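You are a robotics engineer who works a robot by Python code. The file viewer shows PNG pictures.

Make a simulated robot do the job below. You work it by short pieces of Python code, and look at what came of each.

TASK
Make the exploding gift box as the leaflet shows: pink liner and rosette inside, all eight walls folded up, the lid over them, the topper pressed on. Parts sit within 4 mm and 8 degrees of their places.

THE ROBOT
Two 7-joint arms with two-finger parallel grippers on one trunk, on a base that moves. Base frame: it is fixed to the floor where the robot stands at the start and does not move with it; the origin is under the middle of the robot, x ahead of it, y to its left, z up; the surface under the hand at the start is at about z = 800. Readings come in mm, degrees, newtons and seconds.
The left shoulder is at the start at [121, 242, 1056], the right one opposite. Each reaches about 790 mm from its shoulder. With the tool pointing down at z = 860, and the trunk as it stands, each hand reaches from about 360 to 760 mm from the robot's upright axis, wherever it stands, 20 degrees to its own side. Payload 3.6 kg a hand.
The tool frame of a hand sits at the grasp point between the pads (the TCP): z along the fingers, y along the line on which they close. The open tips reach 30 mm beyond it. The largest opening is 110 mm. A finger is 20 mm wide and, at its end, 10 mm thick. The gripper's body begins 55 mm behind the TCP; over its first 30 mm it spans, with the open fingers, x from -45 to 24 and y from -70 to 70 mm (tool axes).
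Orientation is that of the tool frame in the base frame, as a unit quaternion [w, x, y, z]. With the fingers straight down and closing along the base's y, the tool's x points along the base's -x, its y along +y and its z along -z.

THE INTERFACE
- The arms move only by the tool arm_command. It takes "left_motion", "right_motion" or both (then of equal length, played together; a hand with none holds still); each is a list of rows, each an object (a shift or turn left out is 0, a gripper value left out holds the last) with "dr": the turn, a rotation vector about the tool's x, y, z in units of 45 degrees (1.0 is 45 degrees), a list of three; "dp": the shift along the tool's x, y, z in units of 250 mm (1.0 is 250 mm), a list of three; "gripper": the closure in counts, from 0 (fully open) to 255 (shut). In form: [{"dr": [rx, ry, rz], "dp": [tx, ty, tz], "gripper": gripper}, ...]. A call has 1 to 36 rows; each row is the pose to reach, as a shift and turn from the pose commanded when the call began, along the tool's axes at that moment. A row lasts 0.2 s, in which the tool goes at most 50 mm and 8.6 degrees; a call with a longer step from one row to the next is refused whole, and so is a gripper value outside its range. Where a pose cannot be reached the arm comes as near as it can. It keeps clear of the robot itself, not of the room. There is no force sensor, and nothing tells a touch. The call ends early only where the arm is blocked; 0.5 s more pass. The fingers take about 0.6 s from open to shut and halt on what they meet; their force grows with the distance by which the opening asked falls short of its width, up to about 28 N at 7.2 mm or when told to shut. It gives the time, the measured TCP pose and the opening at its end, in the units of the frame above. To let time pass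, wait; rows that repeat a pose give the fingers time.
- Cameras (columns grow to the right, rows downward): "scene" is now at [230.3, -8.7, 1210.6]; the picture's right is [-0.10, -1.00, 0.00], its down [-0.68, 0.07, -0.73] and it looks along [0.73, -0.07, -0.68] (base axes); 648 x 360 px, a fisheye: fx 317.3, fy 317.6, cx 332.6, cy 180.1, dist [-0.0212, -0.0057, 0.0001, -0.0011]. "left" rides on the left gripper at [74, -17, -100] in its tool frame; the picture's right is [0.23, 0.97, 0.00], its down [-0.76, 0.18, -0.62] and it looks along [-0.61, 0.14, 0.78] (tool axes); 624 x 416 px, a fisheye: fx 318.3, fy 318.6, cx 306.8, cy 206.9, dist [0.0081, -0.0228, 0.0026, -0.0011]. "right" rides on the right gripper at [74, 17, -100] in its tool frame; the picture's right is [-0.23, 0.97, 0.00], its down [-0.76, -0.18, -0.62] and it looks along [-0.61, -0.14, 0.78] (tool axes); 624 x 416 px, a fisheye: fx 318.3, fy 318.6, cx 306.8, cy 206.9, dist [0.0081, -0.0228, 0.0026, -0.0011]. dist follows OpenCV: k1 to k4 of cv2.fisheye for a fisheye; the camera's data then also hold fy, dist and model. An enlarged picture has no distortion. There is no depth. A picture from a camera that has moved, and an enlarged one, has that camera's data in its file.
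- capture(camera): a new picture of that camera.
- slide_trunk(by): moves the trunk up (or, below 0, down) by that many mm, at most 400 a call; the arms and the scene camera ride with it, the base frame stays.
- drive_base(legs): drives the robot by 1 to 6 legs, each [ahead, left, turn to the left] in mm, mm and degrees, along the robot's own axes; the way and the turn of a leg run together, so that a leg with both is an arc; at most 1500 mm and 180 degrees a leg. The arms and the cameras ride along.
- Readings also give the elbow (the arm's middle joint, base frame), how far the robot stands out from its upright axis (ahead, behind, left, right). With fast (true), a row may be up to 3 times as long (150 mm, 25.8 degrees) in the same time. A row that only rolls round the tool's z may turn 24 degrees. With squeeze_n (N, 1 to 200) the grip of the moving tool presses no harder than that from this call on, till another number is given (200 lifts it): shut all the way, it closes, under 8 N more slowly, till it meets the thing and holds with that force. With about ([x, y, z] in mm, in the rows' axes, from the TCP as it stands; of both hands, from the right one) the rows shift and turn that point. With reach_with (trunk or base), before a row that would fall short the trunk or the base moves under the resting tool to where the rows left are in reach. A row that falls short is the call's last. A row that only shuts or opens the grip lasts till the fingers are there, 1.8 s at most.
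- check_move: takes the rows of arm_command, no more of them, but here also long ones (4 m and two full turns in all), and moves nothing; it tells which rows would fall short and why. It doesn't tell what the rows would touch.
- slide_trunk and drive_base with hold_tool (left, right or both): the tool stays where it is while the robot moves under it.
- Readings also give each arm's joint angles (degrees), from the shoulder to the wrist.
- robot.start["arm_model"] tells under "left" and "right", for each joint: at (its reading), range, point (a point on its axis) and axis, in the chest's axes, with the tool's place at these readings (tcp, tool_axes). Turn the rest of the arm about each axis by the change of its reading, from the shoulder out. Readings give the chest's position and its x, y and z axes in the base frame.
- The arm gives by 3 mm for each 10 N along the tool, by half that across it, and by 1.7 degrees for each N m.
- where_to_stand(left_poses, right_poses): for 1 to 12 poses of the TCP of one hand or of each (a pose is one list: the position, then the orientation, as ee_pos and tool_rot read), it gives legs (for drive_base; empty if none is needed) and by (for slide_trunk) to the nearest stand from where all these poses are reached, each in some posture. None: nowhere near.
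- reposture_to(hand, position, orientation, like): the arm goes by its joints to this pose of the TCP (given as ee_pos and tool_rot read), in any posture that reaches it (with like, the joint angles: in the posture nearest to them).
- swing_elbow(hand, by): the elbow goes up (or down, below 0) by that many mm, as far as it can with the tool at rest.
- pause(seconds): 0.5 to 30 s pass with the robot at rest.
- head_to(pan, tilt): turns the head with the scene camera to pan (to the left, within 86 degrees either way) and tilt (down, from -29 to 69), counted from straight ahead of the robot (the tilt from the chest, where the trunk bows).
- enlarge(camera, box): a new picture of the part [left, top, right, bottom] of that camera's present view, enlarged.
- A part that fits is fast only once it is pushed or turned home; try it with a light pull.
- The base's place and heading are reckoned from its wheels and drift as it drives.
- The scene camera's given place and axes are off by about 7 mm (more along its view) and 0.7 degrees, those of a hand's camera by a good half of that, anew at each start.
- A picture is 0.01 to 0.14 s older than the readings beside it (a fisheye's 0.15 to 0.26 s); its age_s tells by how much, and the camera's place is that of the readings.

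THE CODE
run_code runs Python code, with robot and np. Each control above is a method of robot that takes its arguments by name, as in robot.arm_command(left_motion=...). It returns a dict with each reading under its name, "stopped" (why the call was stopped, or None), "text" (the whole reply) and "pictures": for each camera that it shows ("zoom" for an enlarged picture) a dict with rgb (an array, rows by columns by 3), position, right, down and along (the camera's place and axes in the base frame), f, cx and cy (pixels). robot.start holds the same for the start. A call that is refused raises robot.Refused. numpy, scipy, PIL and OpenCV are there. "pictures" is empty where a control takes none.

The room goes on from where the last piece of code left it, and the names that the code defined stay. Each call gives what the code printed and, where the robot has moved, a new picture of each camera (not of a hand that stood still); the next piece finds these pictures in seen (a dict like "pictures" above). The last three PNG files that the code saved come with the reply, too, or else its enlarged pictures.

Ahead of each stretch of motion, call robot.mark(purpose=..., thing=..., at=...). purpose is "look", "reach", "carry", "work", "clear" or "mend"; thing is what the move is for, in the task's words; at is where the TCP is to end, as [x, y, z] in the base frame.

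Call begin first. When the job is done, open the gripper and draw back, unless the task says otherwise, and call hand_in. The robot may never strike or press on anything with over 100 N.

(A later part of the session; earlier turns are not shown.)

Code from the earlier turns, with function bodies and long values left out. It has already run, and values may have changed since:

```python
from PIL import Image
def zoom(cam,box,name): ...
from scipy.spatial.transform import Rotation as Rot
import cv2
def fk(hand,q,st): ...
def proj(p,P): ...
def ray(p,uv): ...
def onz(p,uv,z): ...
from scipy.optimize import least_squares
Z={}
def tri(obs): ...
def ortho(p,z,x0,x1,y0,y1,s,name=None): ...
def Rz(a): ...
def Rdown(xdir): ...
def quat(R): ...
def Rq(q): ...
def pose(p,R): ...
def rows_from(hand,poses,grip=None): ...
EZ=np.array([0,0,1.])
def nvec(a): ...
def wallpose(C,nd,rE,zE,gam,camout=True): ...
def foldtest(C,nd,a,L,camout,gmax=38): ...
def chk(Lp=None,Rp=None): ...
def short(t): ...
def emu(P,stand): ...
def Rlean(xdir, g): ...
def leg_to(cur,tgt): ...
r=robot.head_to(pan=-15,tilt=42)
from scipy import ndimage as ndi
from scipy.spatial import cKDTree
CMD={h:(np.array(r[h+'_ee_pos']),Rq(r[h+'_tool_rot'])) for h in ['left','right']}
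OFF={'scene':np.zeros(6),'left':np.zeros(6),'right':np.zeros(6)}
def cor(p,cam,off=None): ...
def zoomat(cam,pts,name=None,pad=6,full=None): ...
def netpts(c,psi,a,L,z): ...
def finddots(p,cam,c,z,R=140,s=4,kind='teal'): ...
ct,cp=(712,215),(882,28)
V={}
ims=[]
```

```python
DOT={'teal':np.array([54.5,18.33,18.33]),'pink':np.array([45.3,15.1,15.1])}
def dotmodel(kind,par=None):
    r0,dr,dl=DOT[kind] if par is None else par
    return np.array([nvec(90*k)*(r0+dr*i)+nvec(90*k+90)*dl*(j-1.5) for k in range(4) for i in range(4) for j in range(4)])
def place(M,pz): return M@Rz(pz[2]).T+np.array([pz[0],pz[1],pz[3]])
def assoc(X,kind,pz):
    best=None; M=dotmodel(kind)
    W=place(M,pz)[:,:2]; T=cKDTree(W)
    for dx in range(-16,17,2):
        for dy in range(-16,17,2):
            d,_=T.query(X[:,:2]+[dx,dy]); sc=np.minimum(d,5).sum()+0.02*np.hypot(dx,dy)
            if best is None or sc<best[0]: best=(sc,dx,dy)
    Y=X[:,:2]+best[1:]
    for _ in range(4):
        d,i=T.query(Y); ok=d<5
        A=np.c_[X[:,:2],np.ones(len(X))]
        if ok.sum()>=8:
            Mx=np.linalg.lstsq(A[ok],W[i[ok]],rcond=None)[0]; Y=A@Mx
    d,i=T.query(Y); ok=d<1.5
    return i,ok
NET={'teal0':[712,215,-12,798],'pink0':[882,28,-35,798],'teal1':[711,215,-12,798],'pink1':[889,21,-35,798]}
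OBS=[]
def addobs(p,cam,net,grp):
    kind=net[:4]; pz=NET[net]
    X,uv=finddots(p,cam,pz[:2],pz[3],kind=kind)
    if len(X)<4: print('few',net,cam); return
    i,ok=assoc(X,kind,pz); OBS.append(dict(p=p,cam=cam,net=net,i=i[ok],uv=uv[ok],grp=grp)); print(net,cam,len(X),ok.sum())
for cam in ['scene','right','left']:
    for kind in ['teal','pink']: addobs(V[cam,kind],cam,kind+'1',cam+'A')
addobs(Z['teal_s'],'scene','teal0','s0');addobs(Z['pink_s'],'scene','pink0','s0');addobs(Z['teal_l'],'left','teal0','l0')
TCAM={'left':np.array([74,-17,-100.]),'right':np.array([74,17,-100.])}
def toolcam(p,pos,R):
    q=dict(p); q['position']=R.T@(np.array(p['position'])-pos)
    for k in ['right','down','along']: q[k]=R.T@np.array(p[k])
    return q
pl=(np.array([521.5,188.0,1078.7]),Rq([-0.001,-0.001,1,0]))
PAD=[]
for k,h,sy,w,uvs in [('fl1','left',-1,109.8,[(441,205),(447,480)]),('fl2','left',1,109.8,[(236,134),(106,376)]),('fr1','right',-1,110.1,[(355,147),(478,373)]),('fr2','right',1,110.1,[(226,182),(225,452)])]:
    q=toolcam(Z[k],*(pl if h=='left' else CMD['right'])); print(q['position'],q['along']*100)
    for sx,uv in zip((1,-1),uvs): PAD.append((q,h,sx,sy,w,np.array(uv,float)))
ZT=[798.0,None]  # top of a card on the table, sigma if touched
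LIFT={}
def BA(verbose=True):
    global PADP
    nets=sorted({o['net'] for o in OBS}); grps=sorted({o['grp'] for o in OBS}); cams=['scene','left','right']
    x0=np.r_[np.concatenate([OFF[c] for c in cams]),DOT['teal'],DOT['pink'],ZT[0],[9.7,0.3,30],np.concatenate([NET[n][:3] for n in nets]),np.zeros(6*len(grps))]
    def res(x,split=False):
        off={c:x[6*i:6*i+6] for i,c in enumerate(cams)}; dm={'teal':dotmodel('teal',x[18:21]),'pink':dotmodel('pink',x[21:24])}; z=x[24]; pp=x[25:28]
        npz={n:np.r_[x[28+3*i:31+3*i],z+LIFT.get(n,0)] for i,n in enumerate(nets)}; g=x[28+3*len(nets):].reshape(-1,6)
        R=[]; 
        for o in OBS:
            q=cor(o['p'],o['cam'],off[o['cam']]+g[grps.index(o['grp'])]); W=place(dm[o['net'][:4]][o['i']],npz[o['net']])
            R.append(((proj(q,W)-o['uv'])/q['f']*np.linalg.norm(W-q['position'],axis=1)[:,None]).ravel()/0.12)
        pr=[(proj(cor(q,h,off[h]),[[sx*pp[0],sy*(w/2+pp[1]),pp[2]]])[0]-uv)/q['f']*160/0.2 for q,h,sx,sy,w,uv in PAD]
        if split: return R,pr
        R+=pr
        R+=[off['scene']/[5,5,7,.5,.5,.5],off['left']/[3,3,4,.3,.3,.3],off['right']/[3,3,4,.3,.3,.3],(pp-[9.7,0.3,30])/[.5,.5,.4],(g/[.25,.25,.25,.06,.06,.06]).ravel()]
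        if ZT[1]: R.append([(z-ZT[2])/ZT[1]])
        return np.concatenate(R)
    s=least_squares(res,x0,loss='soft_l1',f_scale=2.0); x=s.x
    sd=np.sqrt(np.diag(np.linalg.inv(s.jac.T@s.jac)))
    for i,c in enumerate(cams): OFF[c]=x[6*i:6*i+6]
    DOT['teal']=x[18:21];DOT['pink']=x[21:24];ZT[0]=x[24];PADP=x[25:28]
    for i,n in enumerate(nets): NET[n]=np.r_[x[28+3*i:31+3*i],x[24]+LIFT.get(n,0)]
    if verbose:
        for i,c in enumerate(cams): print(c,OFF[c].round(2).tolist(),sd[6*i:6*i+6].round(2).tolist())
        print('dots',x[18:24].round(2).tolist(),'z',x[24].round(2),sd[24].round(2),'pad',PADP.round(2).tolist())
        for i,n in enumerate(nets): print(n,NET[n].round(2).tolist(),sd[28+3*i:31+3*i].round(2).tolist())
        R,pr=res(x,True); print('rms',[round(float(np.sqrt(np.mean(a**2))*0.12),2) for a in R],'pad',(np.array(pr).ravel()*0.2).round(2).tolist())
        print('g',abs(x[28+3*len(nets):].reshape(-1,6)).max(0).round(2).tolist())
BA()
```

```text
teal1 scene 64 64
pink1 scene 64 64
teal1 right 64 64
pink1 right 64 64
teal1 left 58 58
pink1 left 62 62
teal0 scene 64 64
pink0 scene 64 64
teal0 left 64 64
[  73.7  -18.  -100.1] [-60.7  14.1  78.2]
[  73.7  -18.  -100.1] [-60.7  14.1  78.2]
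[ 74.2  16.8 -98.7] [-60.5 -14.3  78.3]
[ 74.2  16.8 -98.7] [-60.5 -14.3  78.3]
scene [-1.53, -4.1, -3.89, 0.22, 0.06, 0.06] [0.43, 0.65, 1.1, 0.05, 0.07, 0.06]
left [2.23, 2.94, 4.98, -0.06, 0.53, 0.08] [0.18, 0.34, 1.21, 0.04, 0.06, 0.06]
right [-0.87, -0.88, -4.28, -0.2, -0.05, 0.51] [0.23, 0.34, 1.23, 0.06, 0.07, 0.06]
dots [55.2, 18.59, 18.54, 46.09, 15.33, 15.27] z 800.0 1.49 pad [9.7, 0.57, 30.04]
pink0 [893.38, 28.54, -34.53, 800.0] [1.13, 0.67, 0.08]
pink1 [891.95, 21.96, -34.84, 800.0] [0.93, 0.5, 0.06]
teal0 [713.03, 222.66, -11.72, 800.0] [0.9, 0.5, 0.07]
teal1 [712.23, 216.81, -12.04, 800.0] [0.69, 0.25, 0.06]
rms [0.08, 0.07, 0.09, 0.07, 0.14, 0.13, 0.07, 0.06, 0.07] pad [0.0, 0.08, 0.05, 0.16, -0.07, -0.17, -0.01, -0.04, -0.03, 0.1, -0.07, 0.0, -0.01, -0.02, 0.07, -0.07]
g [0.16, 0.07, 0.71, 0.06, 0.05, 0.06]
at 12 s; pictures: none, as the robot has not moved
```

```python
from scipy.spatial.transform import Slerp
for i,(q,h,sx,sy,w,uv) in enumerate(PAD):
    q['position']=TCAM[h].copy()
BA(False)
def cnt(w): return float(np.clip(255*(1-w/110.),0,255))
LAST={}
def interp(start,way,n=None,v=42,w=7.5,ease=True):
    """smooth path through way points [(p,R)] -> list of (p,R)"""
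    P=[start]+[(np.array(x[0],float),x[1]) for x in way]
    c=[max(np.linalg.norm(b[0]-a[0])/v,np.degrees(Rot.from_matrix(a[1].T@b[1]).magnitude())/w,1e-4) for a,b in zip(P,P[1:])]
    s=np.r_[0,np.cumsum(c)]; T=s[-1]
    m=n or int(np.ceil(T+(1.5 if ease else 0)))
    if ease and m>2:
        wt=np.ones(m); wt[0]=0.55; wt[-1]=0.35
        if m>4: wt[-2]=0.75
    else: wt=np.ones(m)
    t=np.minimum(np.cumsum(wt)/wt.sum()*T,T)
    sl=Slerp(s,Rot.from_matrix([x[1] for x in P])); pp=np.array([x[0] for x in P])
    return [(np.array([np.interp(u,s,pp[:,k]) for k in range(3)]),sl(u).as_matrix()) for u in t]
def show(r,hands=('left','right')):
    if r.get('stopped'): print('STOPPED',r['stopped'])
    for l in r['text'].split('\n'):
        if 'short' in l or 'reach' in l or 'block' in l: print(l)
    for h in hands:
        p=np.array(r[h+'_ee_pos']); R=Rq(r[h+'_tool_rot'])
        print(h,'t',r['time'],'pos',p,'dev',(p-CMD[h][0]),'rot dev',np.degrees(Rot.from_matrix(R@CMD[h][1].T).as_rotvec()).round(2).tolist(),'w',r[h+'_width'],'q',np.round(r[h+'_joint angles']).tolist())
def play(L=None,R=None,quiet=False,**kw):
    global LAST
    hs=[]
    for h,P in (('left',L),('right',R)):
        if P: kw[h+'_motion']=rows_from(h,P); hs.append(h)
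    r=robot.arm_command(**kw); LAST=r
    for h,P in (('left',L),('right',R)):
        if P: CMD[h]=(np.array(P[-1][0],float),P[-1][1])
    if not quiet: show(r,hs)
    return r
def withgrip(P,w,frm=0):
    return [(p[0],p[1],cnt(w) if i>=frm else None) for i,p in enumerate(P)]
pk=NET['pink1']; xd=pk[2]+180
G=np.array([pk[0],pk[1],0])+nvec(xd)*49
print(G,xd)
tgt=G+[0,0,905]
P=withgrip(interp(CMD['right'],[(tgt,Rdown(xd))]),80)
print(len(P),chk(None,P))
robot.mark(purpose="reach",thing="pink liner",at=[G[0],G[1],829])
r=play(R=P)
```

```text
[850.7  49.9   0. ] 145.09037124898452
9 every row is in reach
right t 15.2 pos [850.   49.6 904.8] dev [-0.7 -0.3 -0.2] rot dev [-0.22, 0.07, 0.11] w 80.0 q [126.0, 34.0, -116.0, 78.0, -100.0, 96.0, -131.0]
at 15 s; pictures: scene, right
```

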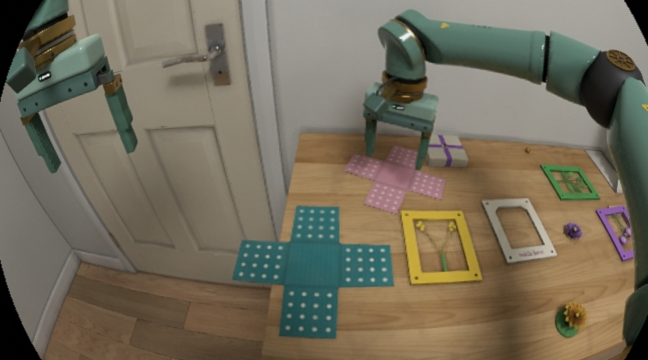

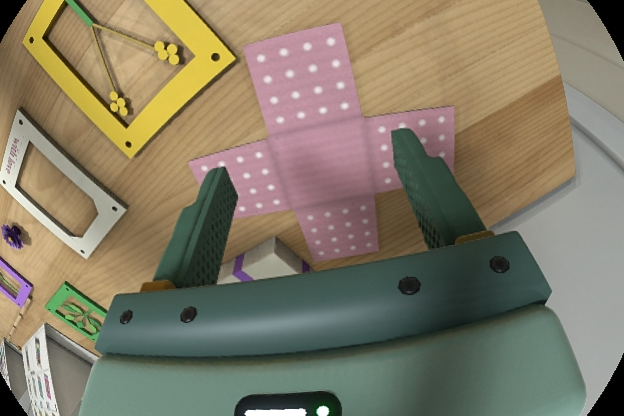

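```python
pk=NET['pink1']
V['r2']=zoomat('right',netpts(pk[:2],pk[2],35,68,800),'a.png')
addobs(V['r2'],'right','pink1','rB'); BA()
def netview(p,cam,pz,R=130,s=6,z=None):
    """rectified view in the net's own frame: up = +u, left = +v"""
    q=cor(p,cam); us=np.arange(R,-R,-1/s); U,Vv=np.meshgrid(us,us,indexing='ij')
    W=place(np.c_[U.ravel(),Vv.ravel(),np.zeros(U.size)],[pz[0],pz[1],pz[2],pz[3] if z is None else z])
    uv=proj(q,W).astype(np.float32)
    return cv2.remap(p['rgb'],uv[:,0].reshape(U.shape),uv[:,1].reshape(U.shape),cv2.INTER_LINEAR)
def prof(p,cam,pz,A,B,tdir,half=6,n=161):
    q=cor(p,cam); A=np.array(A,float);B=np.array(B,float); ss=np.linspace(0,1,n)
    acc=0
    for t in np.linspace(-half,half,13):
        M=A+(B-A)*ss[:,None]+t*np.array(tdir); uv=proj(q,place(M,pz))
        acc=acc+np.stack([ndi.map_coordinates(p['rgb'][...,c].astype(float),[uv[:,1],uv[:,0]],order=1) for c in range(3)],1)
    return ss*np.linalg.norm(B-A),acc/13
def edge(p,cam,pz,A,B,tdir,half=6):
    s,c=prof(p,cam,pz,A,B,tdir,half); f=c[:,2]; fi=np.median(f[:25]); 
    j=np.argmax(abs(np.gradient(ndi.gaussian_filter1d(f,2)))[10:-10])+10
    return s[j]
for nm,p,cam,net,a,Lw in [('pink r2',V['r2'],'right','pink1',34.5,102),('pink r1',V['right','pink'],'right','pink1',34.5,102),('teal r',V['right','teal'],'right','teal1',40.5,121),('teal s',V['scene','teal'],'scene','teal1',40.5,121)]:
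    out=[]
    for k in range(4):
        n=nvec(90*k);t=nvec(90*k+90); pz=NET[net]
        e=edge(p,cam,pz,n*(Lw-4),n*(Lw+4),t)+Lw-4
        s1=edge(p,cam,pz,n*(Lw-20)+t*(a-4),n*(Lw-20)+t*(a+4),n)+a-4
        s2=edge(p,cam,pz,n*(Lw-20)-t*(a-4),n*(Lw-20)-t*(a+4),n)+a-4
        out.append([round(e,2),round(s1,2),round(s2,2)])
    print(nm,np.array(out).tolist())
pk=NET['pink1']
p=zoomat('right',place(np.array([[-34,34,0],[-44,44,0],[-24,24,0],[-44,24,0],[-24,44,0]]),pk),'b.png')
p=zoomat('scene',place(np.array([[-100,34,0],[-110,44,0],[-90,24,0]]),pk),'c.png')
```

```text
pink1 right 48 48
scene [-0.83, -4.8, -3.26, 0.23, 0.04, 0.04] [0.44, 0.59, 0.85, 0.05, 0.07, 0.06]
left [1.15, 3.03, 4.69, -0.06, 0.56, 0.06] [0.17, 0.32, 0.93, 0.04, 0.06, 0.05]
right [-1.26, -1.52, -3.74, -0.13, -0.01, 0.49] [0.19, 0.33, 0.92, 0.06, 0.06, 0.05]
dots [55.04, 18.53, 18.49, 45.96, 15.29, 15.23] z 801.27 1.07 pad [9.72, 0.7, 30.03]
pink0 [892.52, 28.28, -34.51, 801.27] [0.71, 0.64, 0.08]
pink1 [891.8, 22.11, -34.8, 801.27] [0.49, 0.35, 0.05]
teal0 [712.56, 221.77, -11.69, 801.27] [0.63, 0.45, 0.07]
teal1 [712.43, 216.29, -11.99, 801.27] [0.42, 0.22, 0.05]
rms [0.08, 0.07, 0.09, 0.07, 0.14, 0.13, 0.07, 0.06, 0.07, 0.07] pad [-0.01, 0.05, 0.03, 0.14, -0.03, -0.13, 0.01, -0.01, 0.04, 0.07, -0.03, -0.02, -0.02, 0.0, 0.06, -0.07]
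g [0.25, 0.98, 0.7, 0.1, 0.05, 0.05]
pink r2 [[104.55, 32.35, 32.85], [102.9, 31.5, 36.5], [102.05, 32.7, 32.1], [102.45, 33.55, 31.4]]
pink r1 [[100.0, 31.0, 33.4], [101.15, 34.7, 32.5], [104.9, 33.6, 31.0], [103.85, 32.85, 34.7]]
teal r [[121.9, 37.85, 39.45], [122.4, 40.75, 37.35], [122.5, 39.6, 38.4], [123.55, 37.05, 41.15]]
teal s [[124.5, 38.05, 40.85], [123.45, 38.85, 40.25], [123.45, 39.25, 38.45], [123.75, 39.75, 39.15]]
at 15 s; pictures: a.png, b.png, c.png
```

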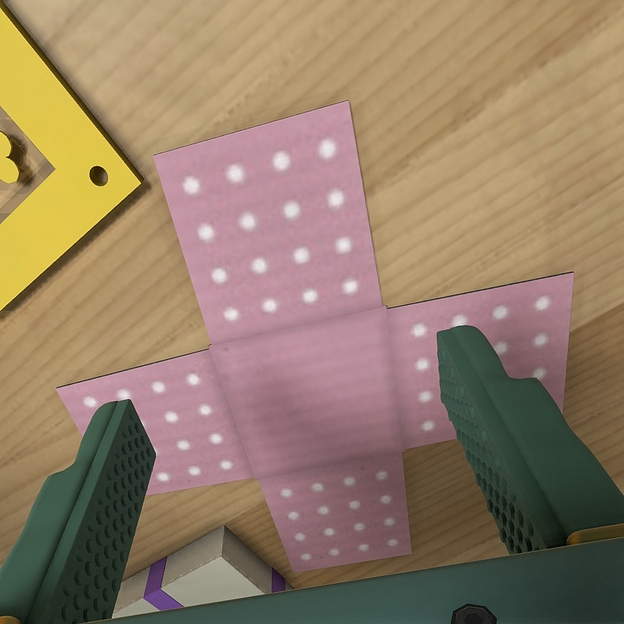

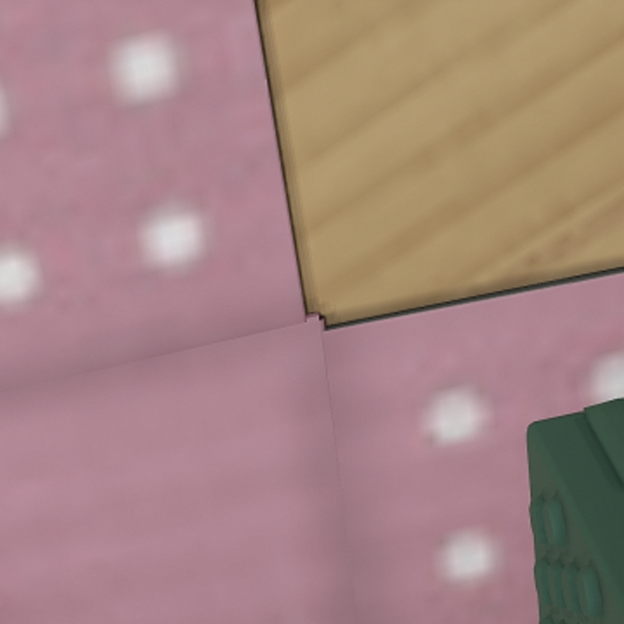

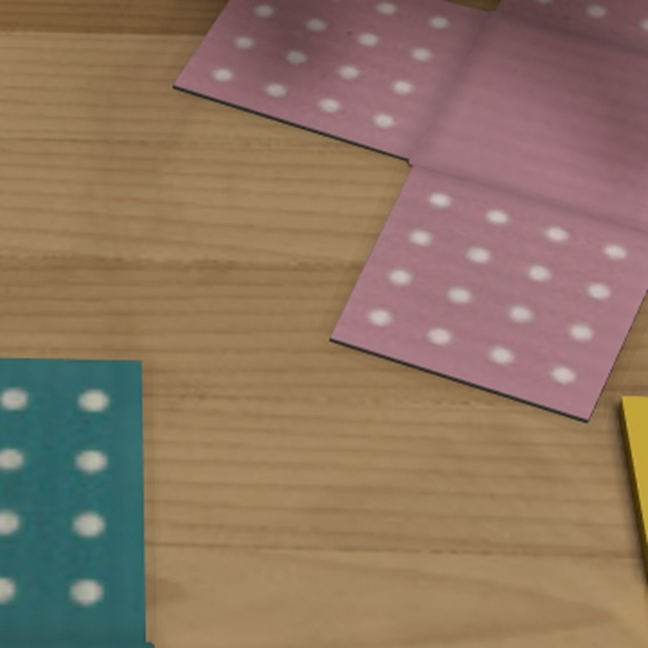

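```python
TAX={}
for h in ['left','right']:
    p=robot.start['pictures'][h]; R=Rq(robot.start[h+'_tool_rot']); B=R.T@np.c_[p['right'],p['down'],p['along']]
    print(h,R.T@(p['position']-np.array(robot.start[h+'_ee_pos'])),B.round(3).tolist())
    U,_,Vt=np.linalg.svd(B); TAX[h]=U@Vt
def toolof(p,h):
    B=np.c_[p['right'],p['down'],p['along']]; U,_,Vt=np.linalg.svd(B); R=U@Vt@TAX[h].T
    return np.array(p['position'])-R@TCAM[h],R
print(toolof(V['r2'],'right')[0],toolof(seen['right'],'right')[0],LAST['right_ee_pos'],toolof(LAST['pictures']['right'],'right')[0])
for i in range(3):
    c=robot.capture(camera='right'); print(c['pictures']['right']['position'],[k for k in c if k!='pictures'])
def fitnet(p,cam,kind,pz,free=4,verbose=True):
    X,uv=finddots(p,cam,pz[:2],pz[3],kind=kind); i,ok=assoc(X,kind,pz); M=dotmodel(kind)[i[ok]]; uv=uv[ok]; q=cor(p,cam)
    def f(x):
        W=place(M,np.r_[x,pz[3:]][:4] if free==3 else x)
        return ((proj(q,W)-uv)/q['f']*np.linalg.norm(W-q['position'],axis=1)[:,None]).ravel()
    s=least_squares(f,np.array(pz[:free],float),loss='soft_l1',f_scale=0.3)
    out=np.r_[s.x,pz[3:]][:4]
    if verbose: print('fit',kind,cam,out.round(2).tolist(),'n',ok.sum(),'rms',np.sqrt(np.mean(s.fun**2)).round(2))
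    return out
for nm,p,cam,net,a,Lw in [('pink r2',V['r2'],'right','pink1',33.5,103),('pink r1',V['right','pink'],'right','pink1',33.5,103),('teal r',V['right','teal'],'right','teal1',39.5,123),('teal s',V['scene','teal'],'scene','teal1',39.5,123)]:
    out=[]; pz=fitnet(p,cam,net[:4],NET[net])
    for k in range(4):
        n=nvec(90*k);t=nvec(90*k+90)
        e=edge(p,cam,pz,n*(Lw-4),n*(Lw+4),t)+Lw-4
        s1=edge(p,cam,pz,n*(Lw-6)+t*(a-4),n*(Lw-6)+t*(a+4),n,3)+a-4
        s2=edge(p,cam,pz,n*(Lw-6)-t*(a-4),n*(Lw-6)-t*(a+4),n,3)+a-4
        out.append([round(e,2),round(s1,2),round(s2,2)])
    print(nm,np.array(out).tolist())
pz=fitnet(V['r2'],'right','pink',NET['pink1'])
Image.fromarray(netview(V['r2'],'right',pz,R=110,s=5)).save('a.png')
```

```text
left [  73.8  -18.  -100.1] [[0.227, -0.761, -0.608], [0.974, 0.178, 0.141], [0.001, -0.624, 0.782]]
right [  74.    16.5 -100. ] [[-0.225, -0.76, -0.609], [0.974, -0.177, -0.139], [-0.002, -0.625, 0.781]]
Traceback (most recent call last):
  File "code28", line 10, in <module>
    print(toolof(V['r2'],'right')[0],toolof(seen['right'],'right')[0],LAST['right_ee_pos'],toolof(LAST['pictures']['right'],'right')[0])
                                                                                                  ~~~~~~~~~~~~~~~~^^^^^^^^^
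KeyError: 'right'
at 15 s; pictures: none, as the robot has not moved
```

```python
print(toolof(V['r2'],'right')[0],toolof(seen['right'],'right')[0],LAST['right_ee_pos'],LAST['pictures'].keys())
for i in range(3):
    c=robot.capture(camera='right'); print(c['pictures']['right']['position'],[k for k in c if k!='pictures'])
def fitnet(p,cam,kind,pz,free=4,verbose=True):
    X,uv=finddots(p,cam,pz[:2],pz[3],kind=kind); i,ok=assoc(X,kind,pz); M=dotmodel(kind)[i[ok]]; uv=uv[ok]; q=cor(p,cam)
    def f(x):
        W=place(M,np.r_[x,pz[3:]][:4])
        return ((proj(q,W)-uv)/q['f']*np.linalg.norm(W-q['position'],axis=1)[:,None]).ravel()
    s=least_squares(f,np.array(pz[:free],float),loss='soft_l1',f_scale=0.3)
    out=np.r_[s.x,pz[3:]][:4]
    if verbose: print('fit',kind,cam,out.round(2).tolist(),'n',ok.sum(),'rms',np.sqrt(np.mean(s.fun**2)).round(2))
    return out
for nm,p,cam,net,a,Lw in [('pink r2',V['r2'],'right','pink1',33.5,103),('pink r1',V['right','pink'],'right','pink1',33.5,103),('teal r',V['right','teal'],'right','teal1',39.5,123),('teal s',V['scene','teal'],'scene','teal1',39.5,123)]:
    out=[]; pz=fitnet(p,cam,net[:4],NET[net])
    for k in range(4):
        n=nvec(90*k);t=nvec(90*k+90)
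        e=edge(p,cam,pz,n*(Lw-4),n*(Lw+4),t)+Lw-4
        s1=edge(p,cam,pz,n*(Lw-6)+t*(a-4),n*(Lw-6)+t*(a+4),n,3)+a-4
        s2=edge(p,cam,pz,n*(Lw-6)-t*(a-4),n*(Lw-6)-t*(a+4),n,3)+a-4
        out.append([round(e,2),round(s1,2),round(s2,2)])
    print(nm,np.array(out).tolist())
pz=fitnet(V['r2'],'right','pink',NET['pink1'])
Image.fromarray(netview(V['r2'],'right',pz,R=110,s=5)).save('a.png')
```

```text
[850.7  48.7 905.7] [850.7  48.7 905.7] [850.0, 49.6, 904.8] dict_keys([])
[ 800.1  105.5 1005.6] ['stopped', 'text', 'taken']
[ 800.1  105.5 1005.6] ['stopped', 'text', 'taken']
[ 800.1  105.5 1005.6] ['stopped', 'text', 'taken']
fit pink right [892.57, 21.67, -34.79, 802.22] n 48 rms 0.07
pink r2 [[102.6, 31.65, 32.2], [102.45, 32.4, 34.15], [103.05, 32.2, 31.55], [104.75, 35.1, 32.3]]
fit pink right [890.41, 22.16, -34.79, 799.98] n 64 rms 0.07
pink r1 [[102.3, 31.55, 32.1], [102.5, 32.4, 31.45], [103.2, 32.15, 31.55], [103.15, 31.55, 32.35]]
fit teal right [710.94, 216.29, -12.0, 800.3] n 64 rms 0.1
teal r [[122.95, 38.2, 38.6], [123.25, 38.75, 39.75], [121.15, 38.75, 39.1], [123.25, 38.45, 38.7]]
fit teal scene [712.38, 215.72, -12.06, 801.83] n 64 rms 0.08
teal s [[125.35, 38.15, 37.85], [123.8, 39.75, 39.25], [123.75, 38.9, 38.25], [123.1, 38.9, 38.9]]
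fit pink right [892.57, 21.67, -34.79, 802.22] n 48 rms 0.07
at 15 s; pictures: a.png
```

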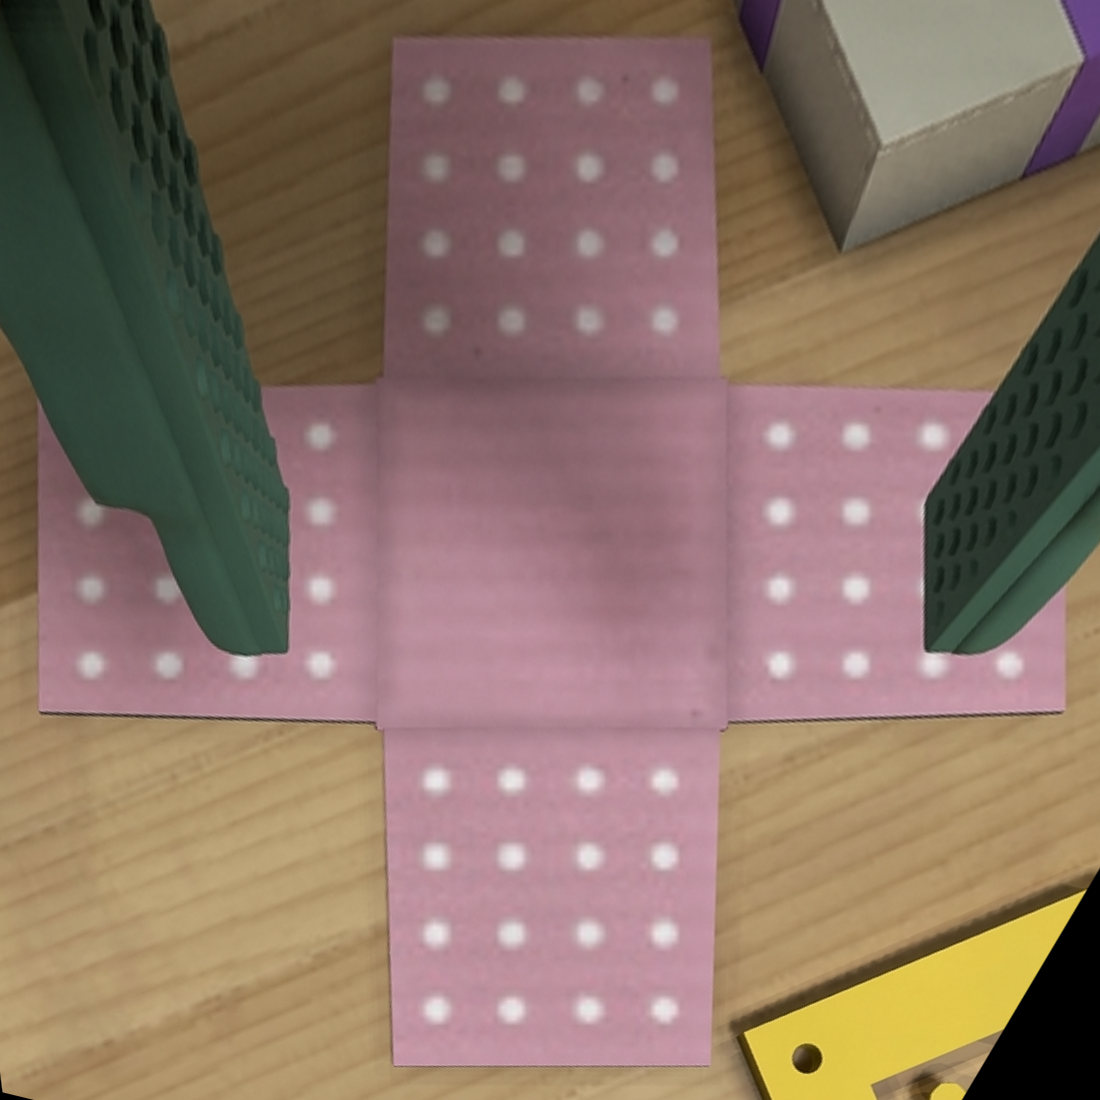

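```python
Bm=np.array([[0.226,-0.7605,-0.6085],[0.974,0.1775,0.140],[0,-0.6245,0.7815]]);U,_,Vt=np.linalg.svd(Bm);Bm=U@Vt
def relfit(p,cam,kind,pz,verbose=True,sel=None):
    """pose of the net in the frame in which the hand's commanded pose is exact"""
    X,uv=finddots(p,cam,pz[:2],pz[3],kind=kind); i,ok=assoc(X,kind,pz)
    if sel is not None: ok=ok&np.isin(i//16,sel)
    M=dotmodel(kind)[i[ok]]; uv=uv[ok]; q=cor(p,cam)
    def Rn(x): return Rot.from_rotvec(np.radians([x[4],x[5],0])).as_matrix()@Rz(x[2])
    def f(x):
        W=M@Rn(x).T+x[[0,1,3]]
        return ((proj(q,W)-uv)/q['f']*np.linalg.norm(W-q['position'],axis=1)[:,None]).ravel()
    s=least_squares(f,np.r_[pz[:4],0,0],loss='soft_l1',f_scale=0.3); x=s.x
    pt,Rt=toolof(p,cam); pr=Rt.T@(x[[0,1,3]]-pt); Rr=Rt.T@Rn(x)
    pc=CMD[cam][0]+CMD[cam][1]@pr; Rc=CMD[cam][1]@Rr
    tool=-Rr.T@pr; tips=tool+Rr.T@np.array([0,0,30.])
    if verbose: print('rel',kind,cam,'n',ok.sum(),'rms',np.sqrt(np.mean(s.fun**2)).round(2),'| net(cmd frame)',pc.round(2).tolist(),Rot.from_matrix(Rc).as_euler('zyx',degrees=True).round(2).tolist(),'| tips in net',tips.round(2).tolist(),'| world',x.round(2).tolist())
    return pc,Rc
pc,Rc=relfit(V['r2'],'right','pink',NET['pink1'])
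tp=pc+Rc@np.array([-47.5,0,32.3]); tR=Rc@Rdown(180)
P=withgrip(interp(CMD['right'],[(tp,tR)],v=25),73)
r=play(R=P)
V['r3']=zoomat('right',netpts(pk[:2],pk[2],35,68,801),'a.png')
pc,Rc=relfit(V['r3'],'right','pink',NET['pink1'])
```

```text
rel pink right n 48 rms 0.06 | net(cmd frame) [892.93, 23.43, 801.42] [-34.77, -0.22, 0.26] | tips in net [-49.73, -1.95, 73.62] | world [892.59, 21.65, -34.79, 802.16, -0.05, -0.02]
right t 16.7 pos [851.1  50.5 833.4] dev [-2.7  0.1 -0.3] rot dev [-0.01, 0.26, -0.03] w 73.2 q [118.0, 34.0, -116.0, 77.0, -101.0, 88.0, -127.0]
rel pink right n 25 rms 0.07 | net(cmd frame) [894.52, 22.41, 801.87] [-34.58, -0.62, 0.05] | tips in net [-49.37, 0.1, 2.24] | world [891.16, 21.94, -34.69, 801.87, 0.04, -0.15]
at 17 s; pictures: scene, right, a.png
```

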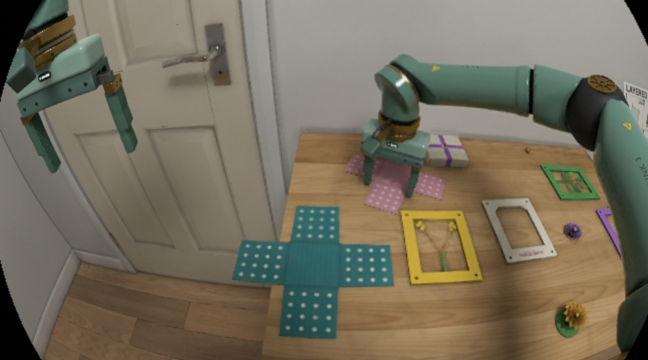

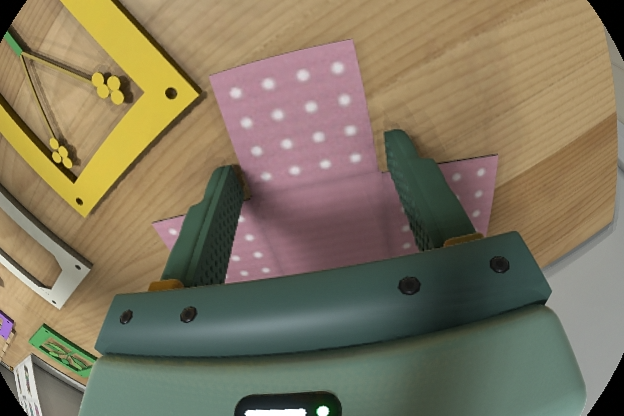

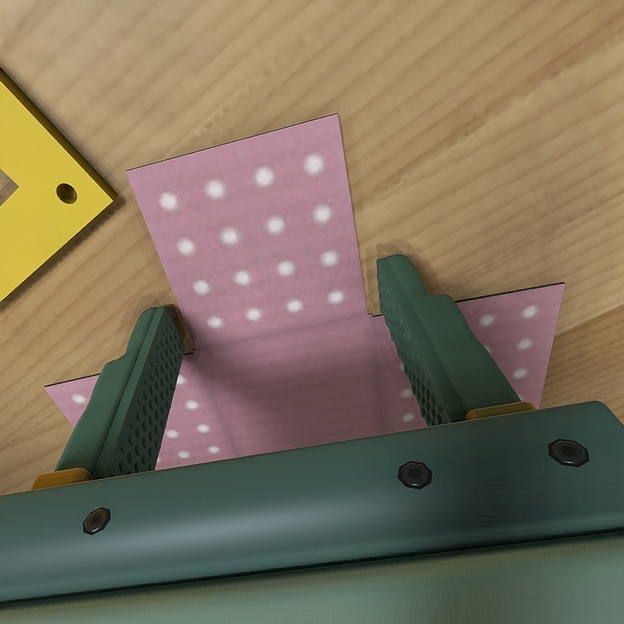

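```python
tp=pc+Rc@np.array([-48,0,28.0]); tR=Rc@Rdown(180)
r=play(R=interp(CMD['right'],[(tp,tR)],n=3))
V['r4']=zoomat('right',netpts(pk[:2],pk[2],35,68,801),'a.png')
pc,Rc=relfit(V['r4'],'right','pink',NET['pink1'])
p=zoomat('right',place(np.array([[-62,30,0],[-62,48,0],[-36,30,0],[-36,48,0]]),pk),'b.png')
p=zoomat('scene',place(np.array([[-48,50,0],[-48,-50,0],[-48,50,15]]),pk),'c.png')
```

```text
right t 17.7 pos [853.4  49.7 829.4] dev [-1.3  0.1 -0.1] rot dev [0.18, 0.19, -0.33] w 73.2 q [117.0, 34.0, -116.0, 77.0, -102.0, 87.0, -127.0]
rel pink right n 26 rms 0.06 | net(cmd frame) [893.85, 22.96, 800.55] [-34.38, -0.48, -0.09] | tips in net [-47.13, 0.1, -0.71] | world [891.76, 22.12, -34.75, 801.04, 0.12, -0.08]
at 18 s; pictures: scene, right, a.png, b.png, c.png
```

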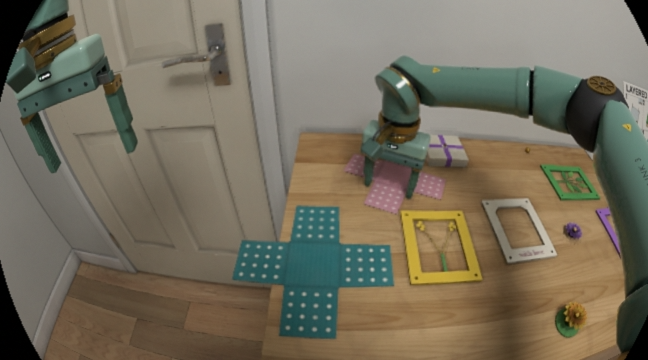

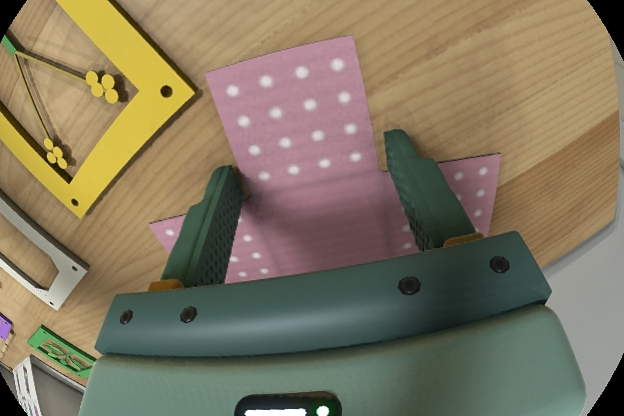

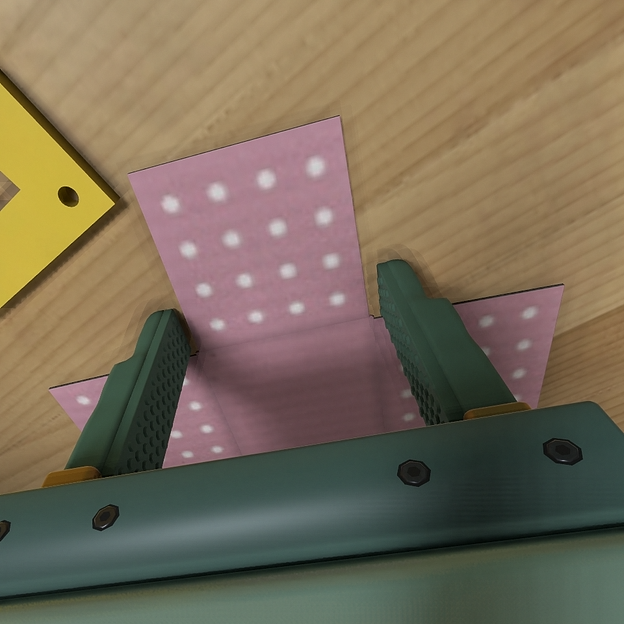

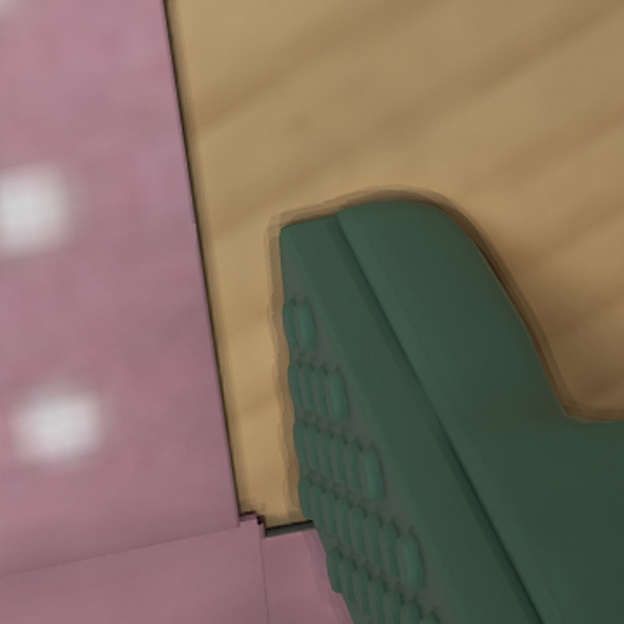

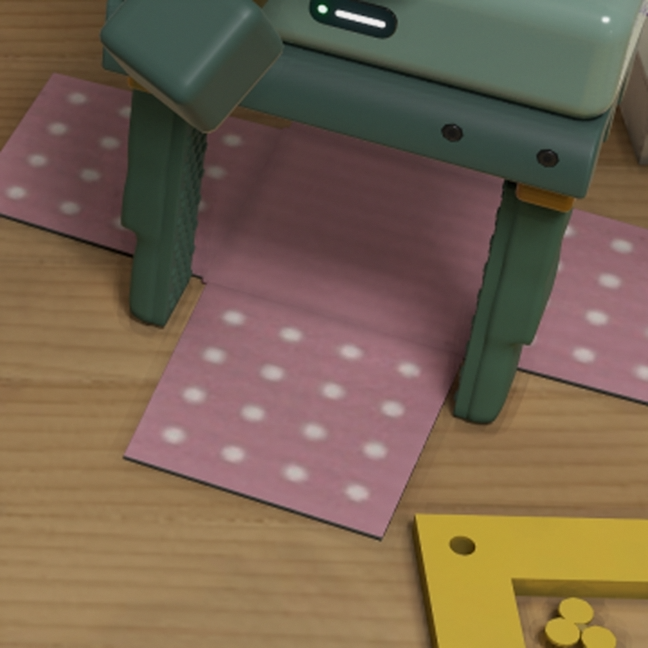

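```python
p0,R0=CMD['right']
r=play(R=[(p0-[0,0,0.4],R0,cnt(61))],squeeze_n=6)
V['r5']=zoomat('right',netpts(pk[:2],pk[2],35,68,801),'a.png')
pc,Rc=relfit(V['r5'],'right','pink',NET['pink1'])
p=zoomat('right',place(np.array([[-62,26,0],[-62,44,0],[-36,26,0],[-36,44,0]]),pk),'b.png')
p=zoomat('scene',place(np.array([[-48,50,0],[-48,-50,0],[-48,50,15]]),pk),'c.png')
```

```text
right t 18.4 pos [853.2  49.6 829.4] dev [-1.5 -0.   0.3] rot dev [-0.14, -0.07, -0.23] w 66.6 q [118.0, 34.0, -116.0, 77.0, -102.0, 87.0, -126.0]
rel pink right n 25 rms 0.07 | net(cmd frame) [894.04, 23.59, 800.27] [-34.7, -0.27, 0.08] | tips in net [-46.92, -0.79, -1.06] | world [891.63, 24.02, -34.98, 802.25, 0.08, -0.1]
at 18 s; pictures: scene, right, a.png, b.png, c.png
```

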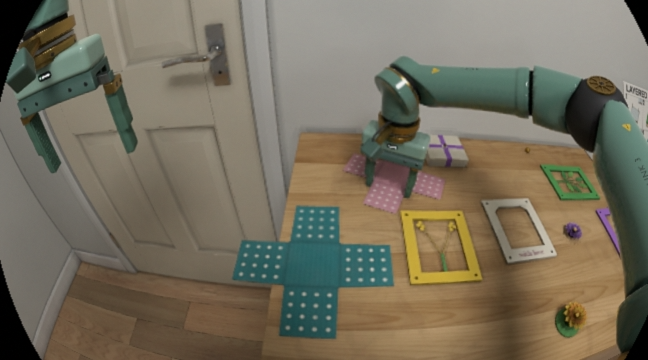

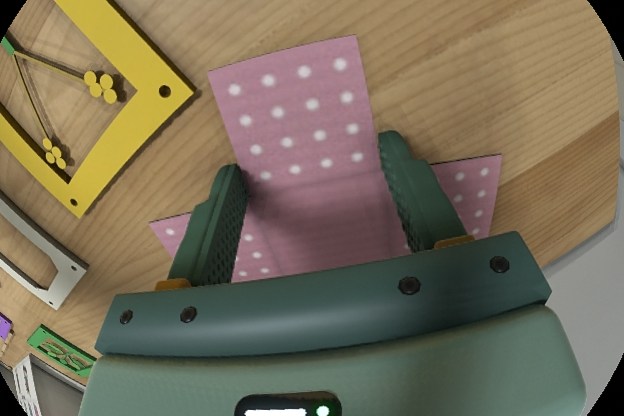

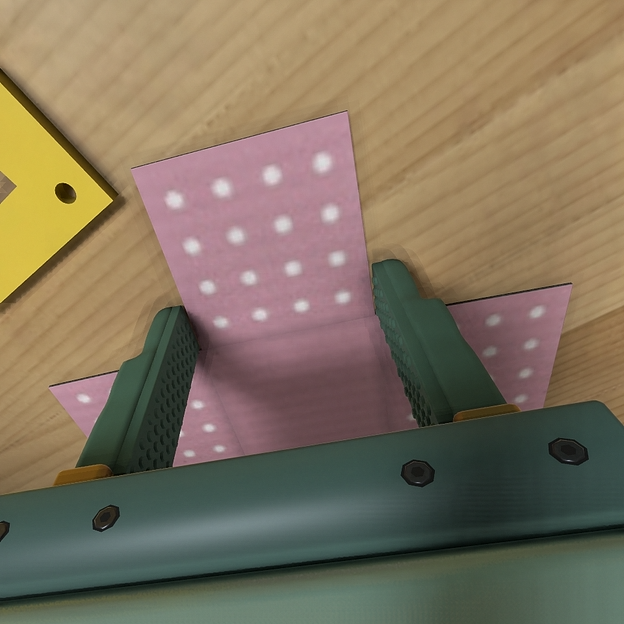

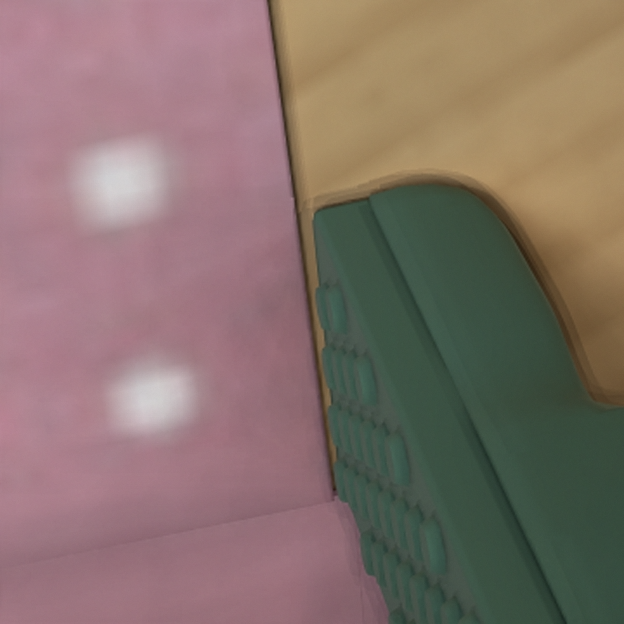

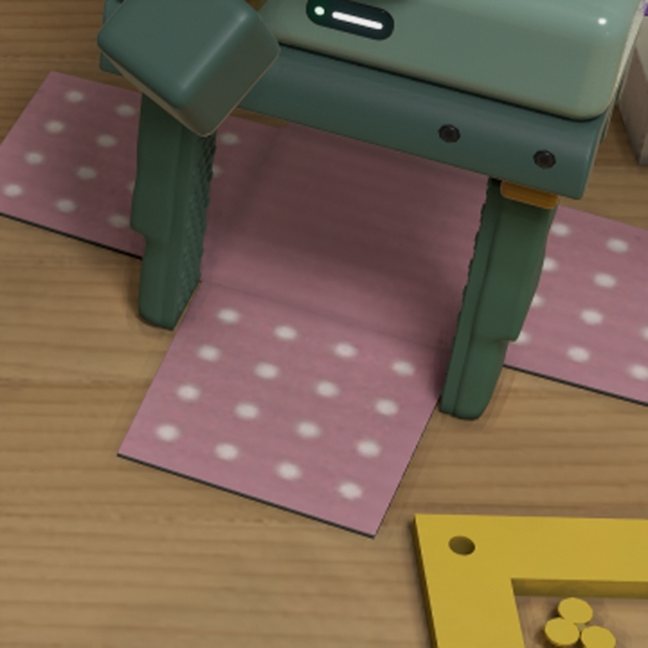

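```python
robot.mark(purpose="carry",thing="pink liner",at=[666,226,831])
p0,R0=CMD['right']
r=play(R=[(p0+[0,0,d],R0) for d in (1.5,4,9,16,23,28,30)])
V['r6']=zoomat('right',netpts(pk[:2],pk[2],35,68,830),'a.png')
p=zoomat('scene',np.r_[netpts(pk[:2],pk[2],35,68,830),netpts(pk[:2],pk[2],35,68,800)],'c.png')
```

```text
right t 20.2 pos [852.4  50.2 860. ] dev [-2.3  0.6  0.9] rot dev [-0.03, -0.11, -0.22] w 66.6 q [121.0, 34.0, -116.0, 78.0, -101.0, 90.0, -128.0]
at 20 s; pictures: scene, right, a.png, c.png
```

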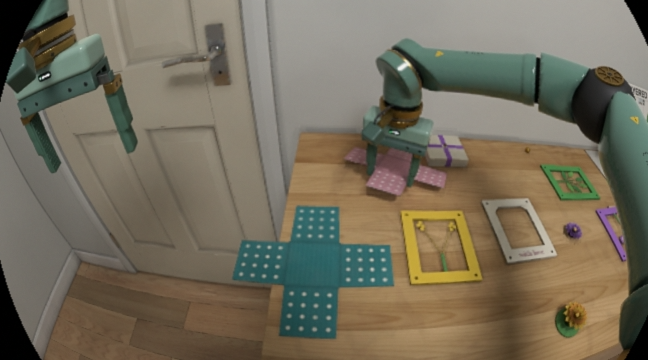

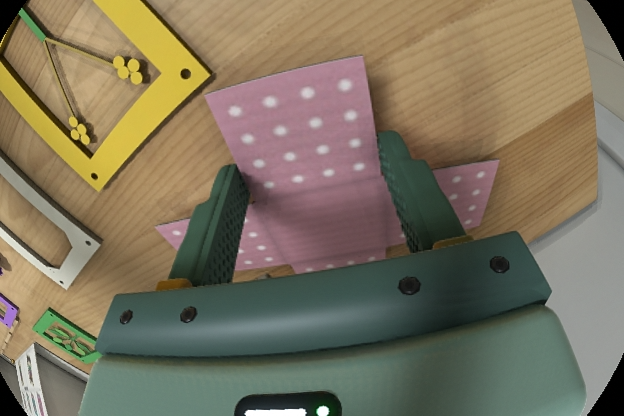

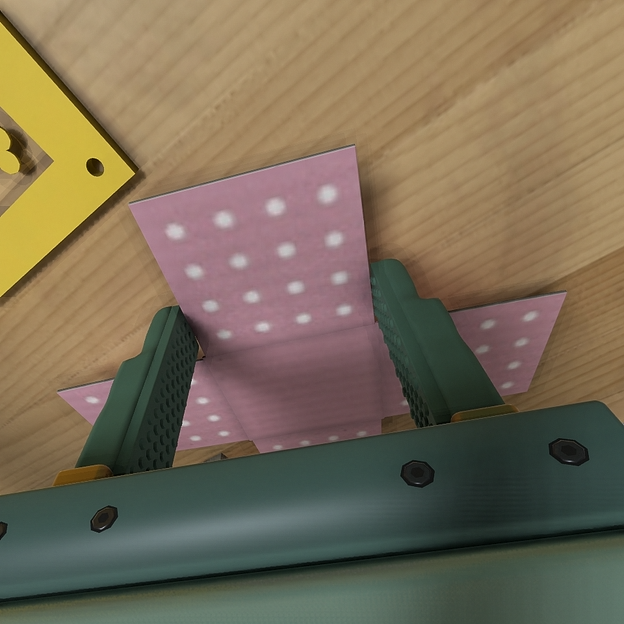

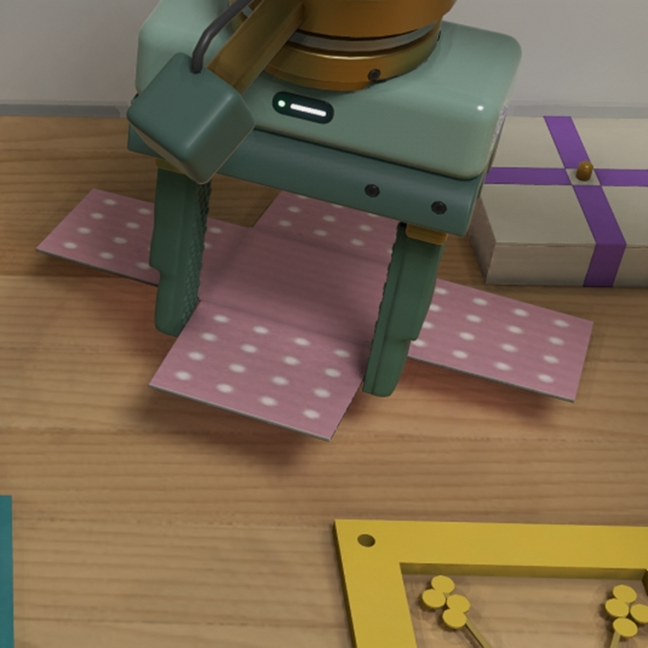

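```python
HA={'pink':35.0,'teal':41.0}; WL={'pink':67.8,'teal':82.0}
def foldmodel(kind,ang):
    M=dotmodel(kind).copy(); a=HA[kind]
    for k in range(4):
        n=nvec(90*k); s=slice(16*k,16*k+16); d=M[s]@n-a; th=np.radians(ang[k])
        M[s]=M[s]+np.outer(d*(np.cos(th)-1),n)+np.outer(d*np.sin(th),EZ)
    return M
def blobs(p,kind,size):
    im=p['rgb'].astype(float); g=im[...,0] if kind=='teal' else im[...,1]
    dog=ndi.gaussian_filter(g,size*0.35)-ndi.gaussian_filter(g,size*0.9)
    return g,dog
def refine(p,q,W,kind,rad=5.0,minc=10):
    """centroids of dots near the predicted places"""
    im=p['rgb'].astype(float); g=im[...,0] if kind=='teal' else im[...,1]; uv=proj(q,W); out=[]
    for i,(u,v) in enumerate(uv):
        sc=q['f']/max(1,(W[i]-q['position'])@q['along']); w=int(max(4,rad*sc)); u0,v0=int(round(u)),int(round(v))
        if u0<w or v0<w or u0+w>=g.shape[1] or v0+w>=g.shape[0]: continue
        pt=ndi.gaussian_filter(g[v0-w:v0+w+1,u0-w:u0+w+1],0.7); col=np.median(im[v0-w:v0+w+1,u0-w:u0+w+1].reshape(-1,3),axis=0)
        if kind=='teal' and not col[1]>col[0]*1.25: continue
        if kind=='pink' and not (col[2]>col[1]*0.98 and col[0]>col[1]*1.08): continue
        bg=np.median(pt); top=pt.max()
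        if top-bg<minc or bg-pt.min()>0.6*(top-bg): continue
        lab,n=ndi.label(pt>bg+0.45*(top-bg)); cs=ndi.center_of_mass(pt-bg,lab,range(1,n+1))
        j=int(np.argmin([np.hypot(c[0]-w,c[1]-w) for c in cs])); m=lab==j+1
        if m[0].any() or m[-1].any() or m[:,0].any() or m[:,-1].any(): continue
        out.append((i,u0-w+cs[j][1],v0-w+cs[j][0]))
    o=np.array(out).reshape(-1,3); return o[:,0].astype(int),o[:,1:]
def pose6(M,x): return M@(Rz(x[2])@Rot.from_euler('yx',[x[4],x[5]],degrees=True).as_matrix()).T+x[[0,1,3]]
def fitfold(views,kind,x0,sig=None,iters=3,rad=5.0,verbose=True):
    """x = cx,cy,psi,z,pitch,roll, four wall angles"""
    x0=np.array(x0,float); x=x0.copy(); sig=np.array(sig if sig is not None else [20,20,20,20,20,20,20,20,20,20.])
    for it in range(iters):
        W=pose6(foldmodel(kind,x[6:]),x); ob=[]
        for p,cam in views:
            q=cor(p,cam); i,uv=refine(p,q,W,kind,rad); ob.append((q,i,uv))
        def f(y):
            W=pose6(foldmodel(kind,y[6:10]),y); R=[]
            for j,(q,i,uv) in enumerate(ob):
                if len(i):
                    Wj=W[i]+(y[10+3*(j-1):13+3*(j-1)] if j else 0)
                    R.append(((proj(q,Wj)-uv)/q['f']*np.linalg.norm(Wj-q['position'],axis=1)[:,None]).ravel()/0.15)
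            return np.concatenate(R+[(y[:10]-x0)/sig,y[10:]/1.0])
        s=least_squares(f,np.r_[x,np.zeros(3*(len(ob)-1))],loss='soft_l1'); x=s.x[:10]
    if verbose: print(kind,'pose',x[:6].round(2).tolist(),'walls',x[6:].round(1).tolist(),'n',[np.bincount(o[1]//16,minlength=4).tolist() for o in ob],'med res',(np.median(abs(s.fun))*0.15).round(2),'shift',s.x[10:].round(1).tolist())
    return x
V['s6']=p
x=fitfold([(V['r6'],'right'),(V['s6'],'scene')],'pink',[891,23.5,-35,822.5,12,0,0,0,0,0])
```

```text
pink pose [895.05, 21.42, -34.81, 823.03, 11.31, 0.32] walls [0.1, 0.1, -0.1, 0.1] n [[3, 5, 15, 4], [6, 9, 16, 14]] med res 0.03 shift [0.9, -0.3, -2.2]
at 20 s; pictures: none, as the robot has not moved
```

```python
tl=NET['teal1']; ud=nvec(tl[2]); Ct=np.array([tl[0],tl[1],0])
p0,R0=CMD['right']; z=p0[2]-2
bias=np.array([1.8,-0.3,0])
Rt=Rz(tl[2]+34.8)@R0
w1=(p0+[-25,30,-1],R0)
w2=(Ct+ud*(-47+45)+[0,0,z]+bias+nvec(tl[2]+90)*-8,Rt)
w3=(Ct+ud*(-47+28)+[0,0,z]+bias,Rt)
w4=(Ct+ud*(-47+4)+[0,0,z-6]+bias,Rt)
P=interp(CMD['right'],[w1,w2,w3],v=20)+interp(w3,[w4],n=4)
print(len(P),chk(None,P))
r=play(R=P)
V['r7']=zoomat('right',netpts(tl[:2],tl[2],41,82,805),'a.png')
V['s7']=zoomat('scene',netpts(tl[:2],tl[2],41,82,805),'b.png')
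V['l7']=zoomat('left',netpts(tl[:2],tl[2],41,82,805),'c.png')
```

```text
18 every row is in reach
right t 24.2 pos [670.6 225.5 851.2] dev [-1.6  0.6  0.1] rot dev [0.22, -0.19, 0.18] w 61.6 q [121.0, 21.0, -109.0, 112.0, -108.0, 86.0, -101.0]
at 24 s; pictures: scene, right, a.png, b.png, c.png
```

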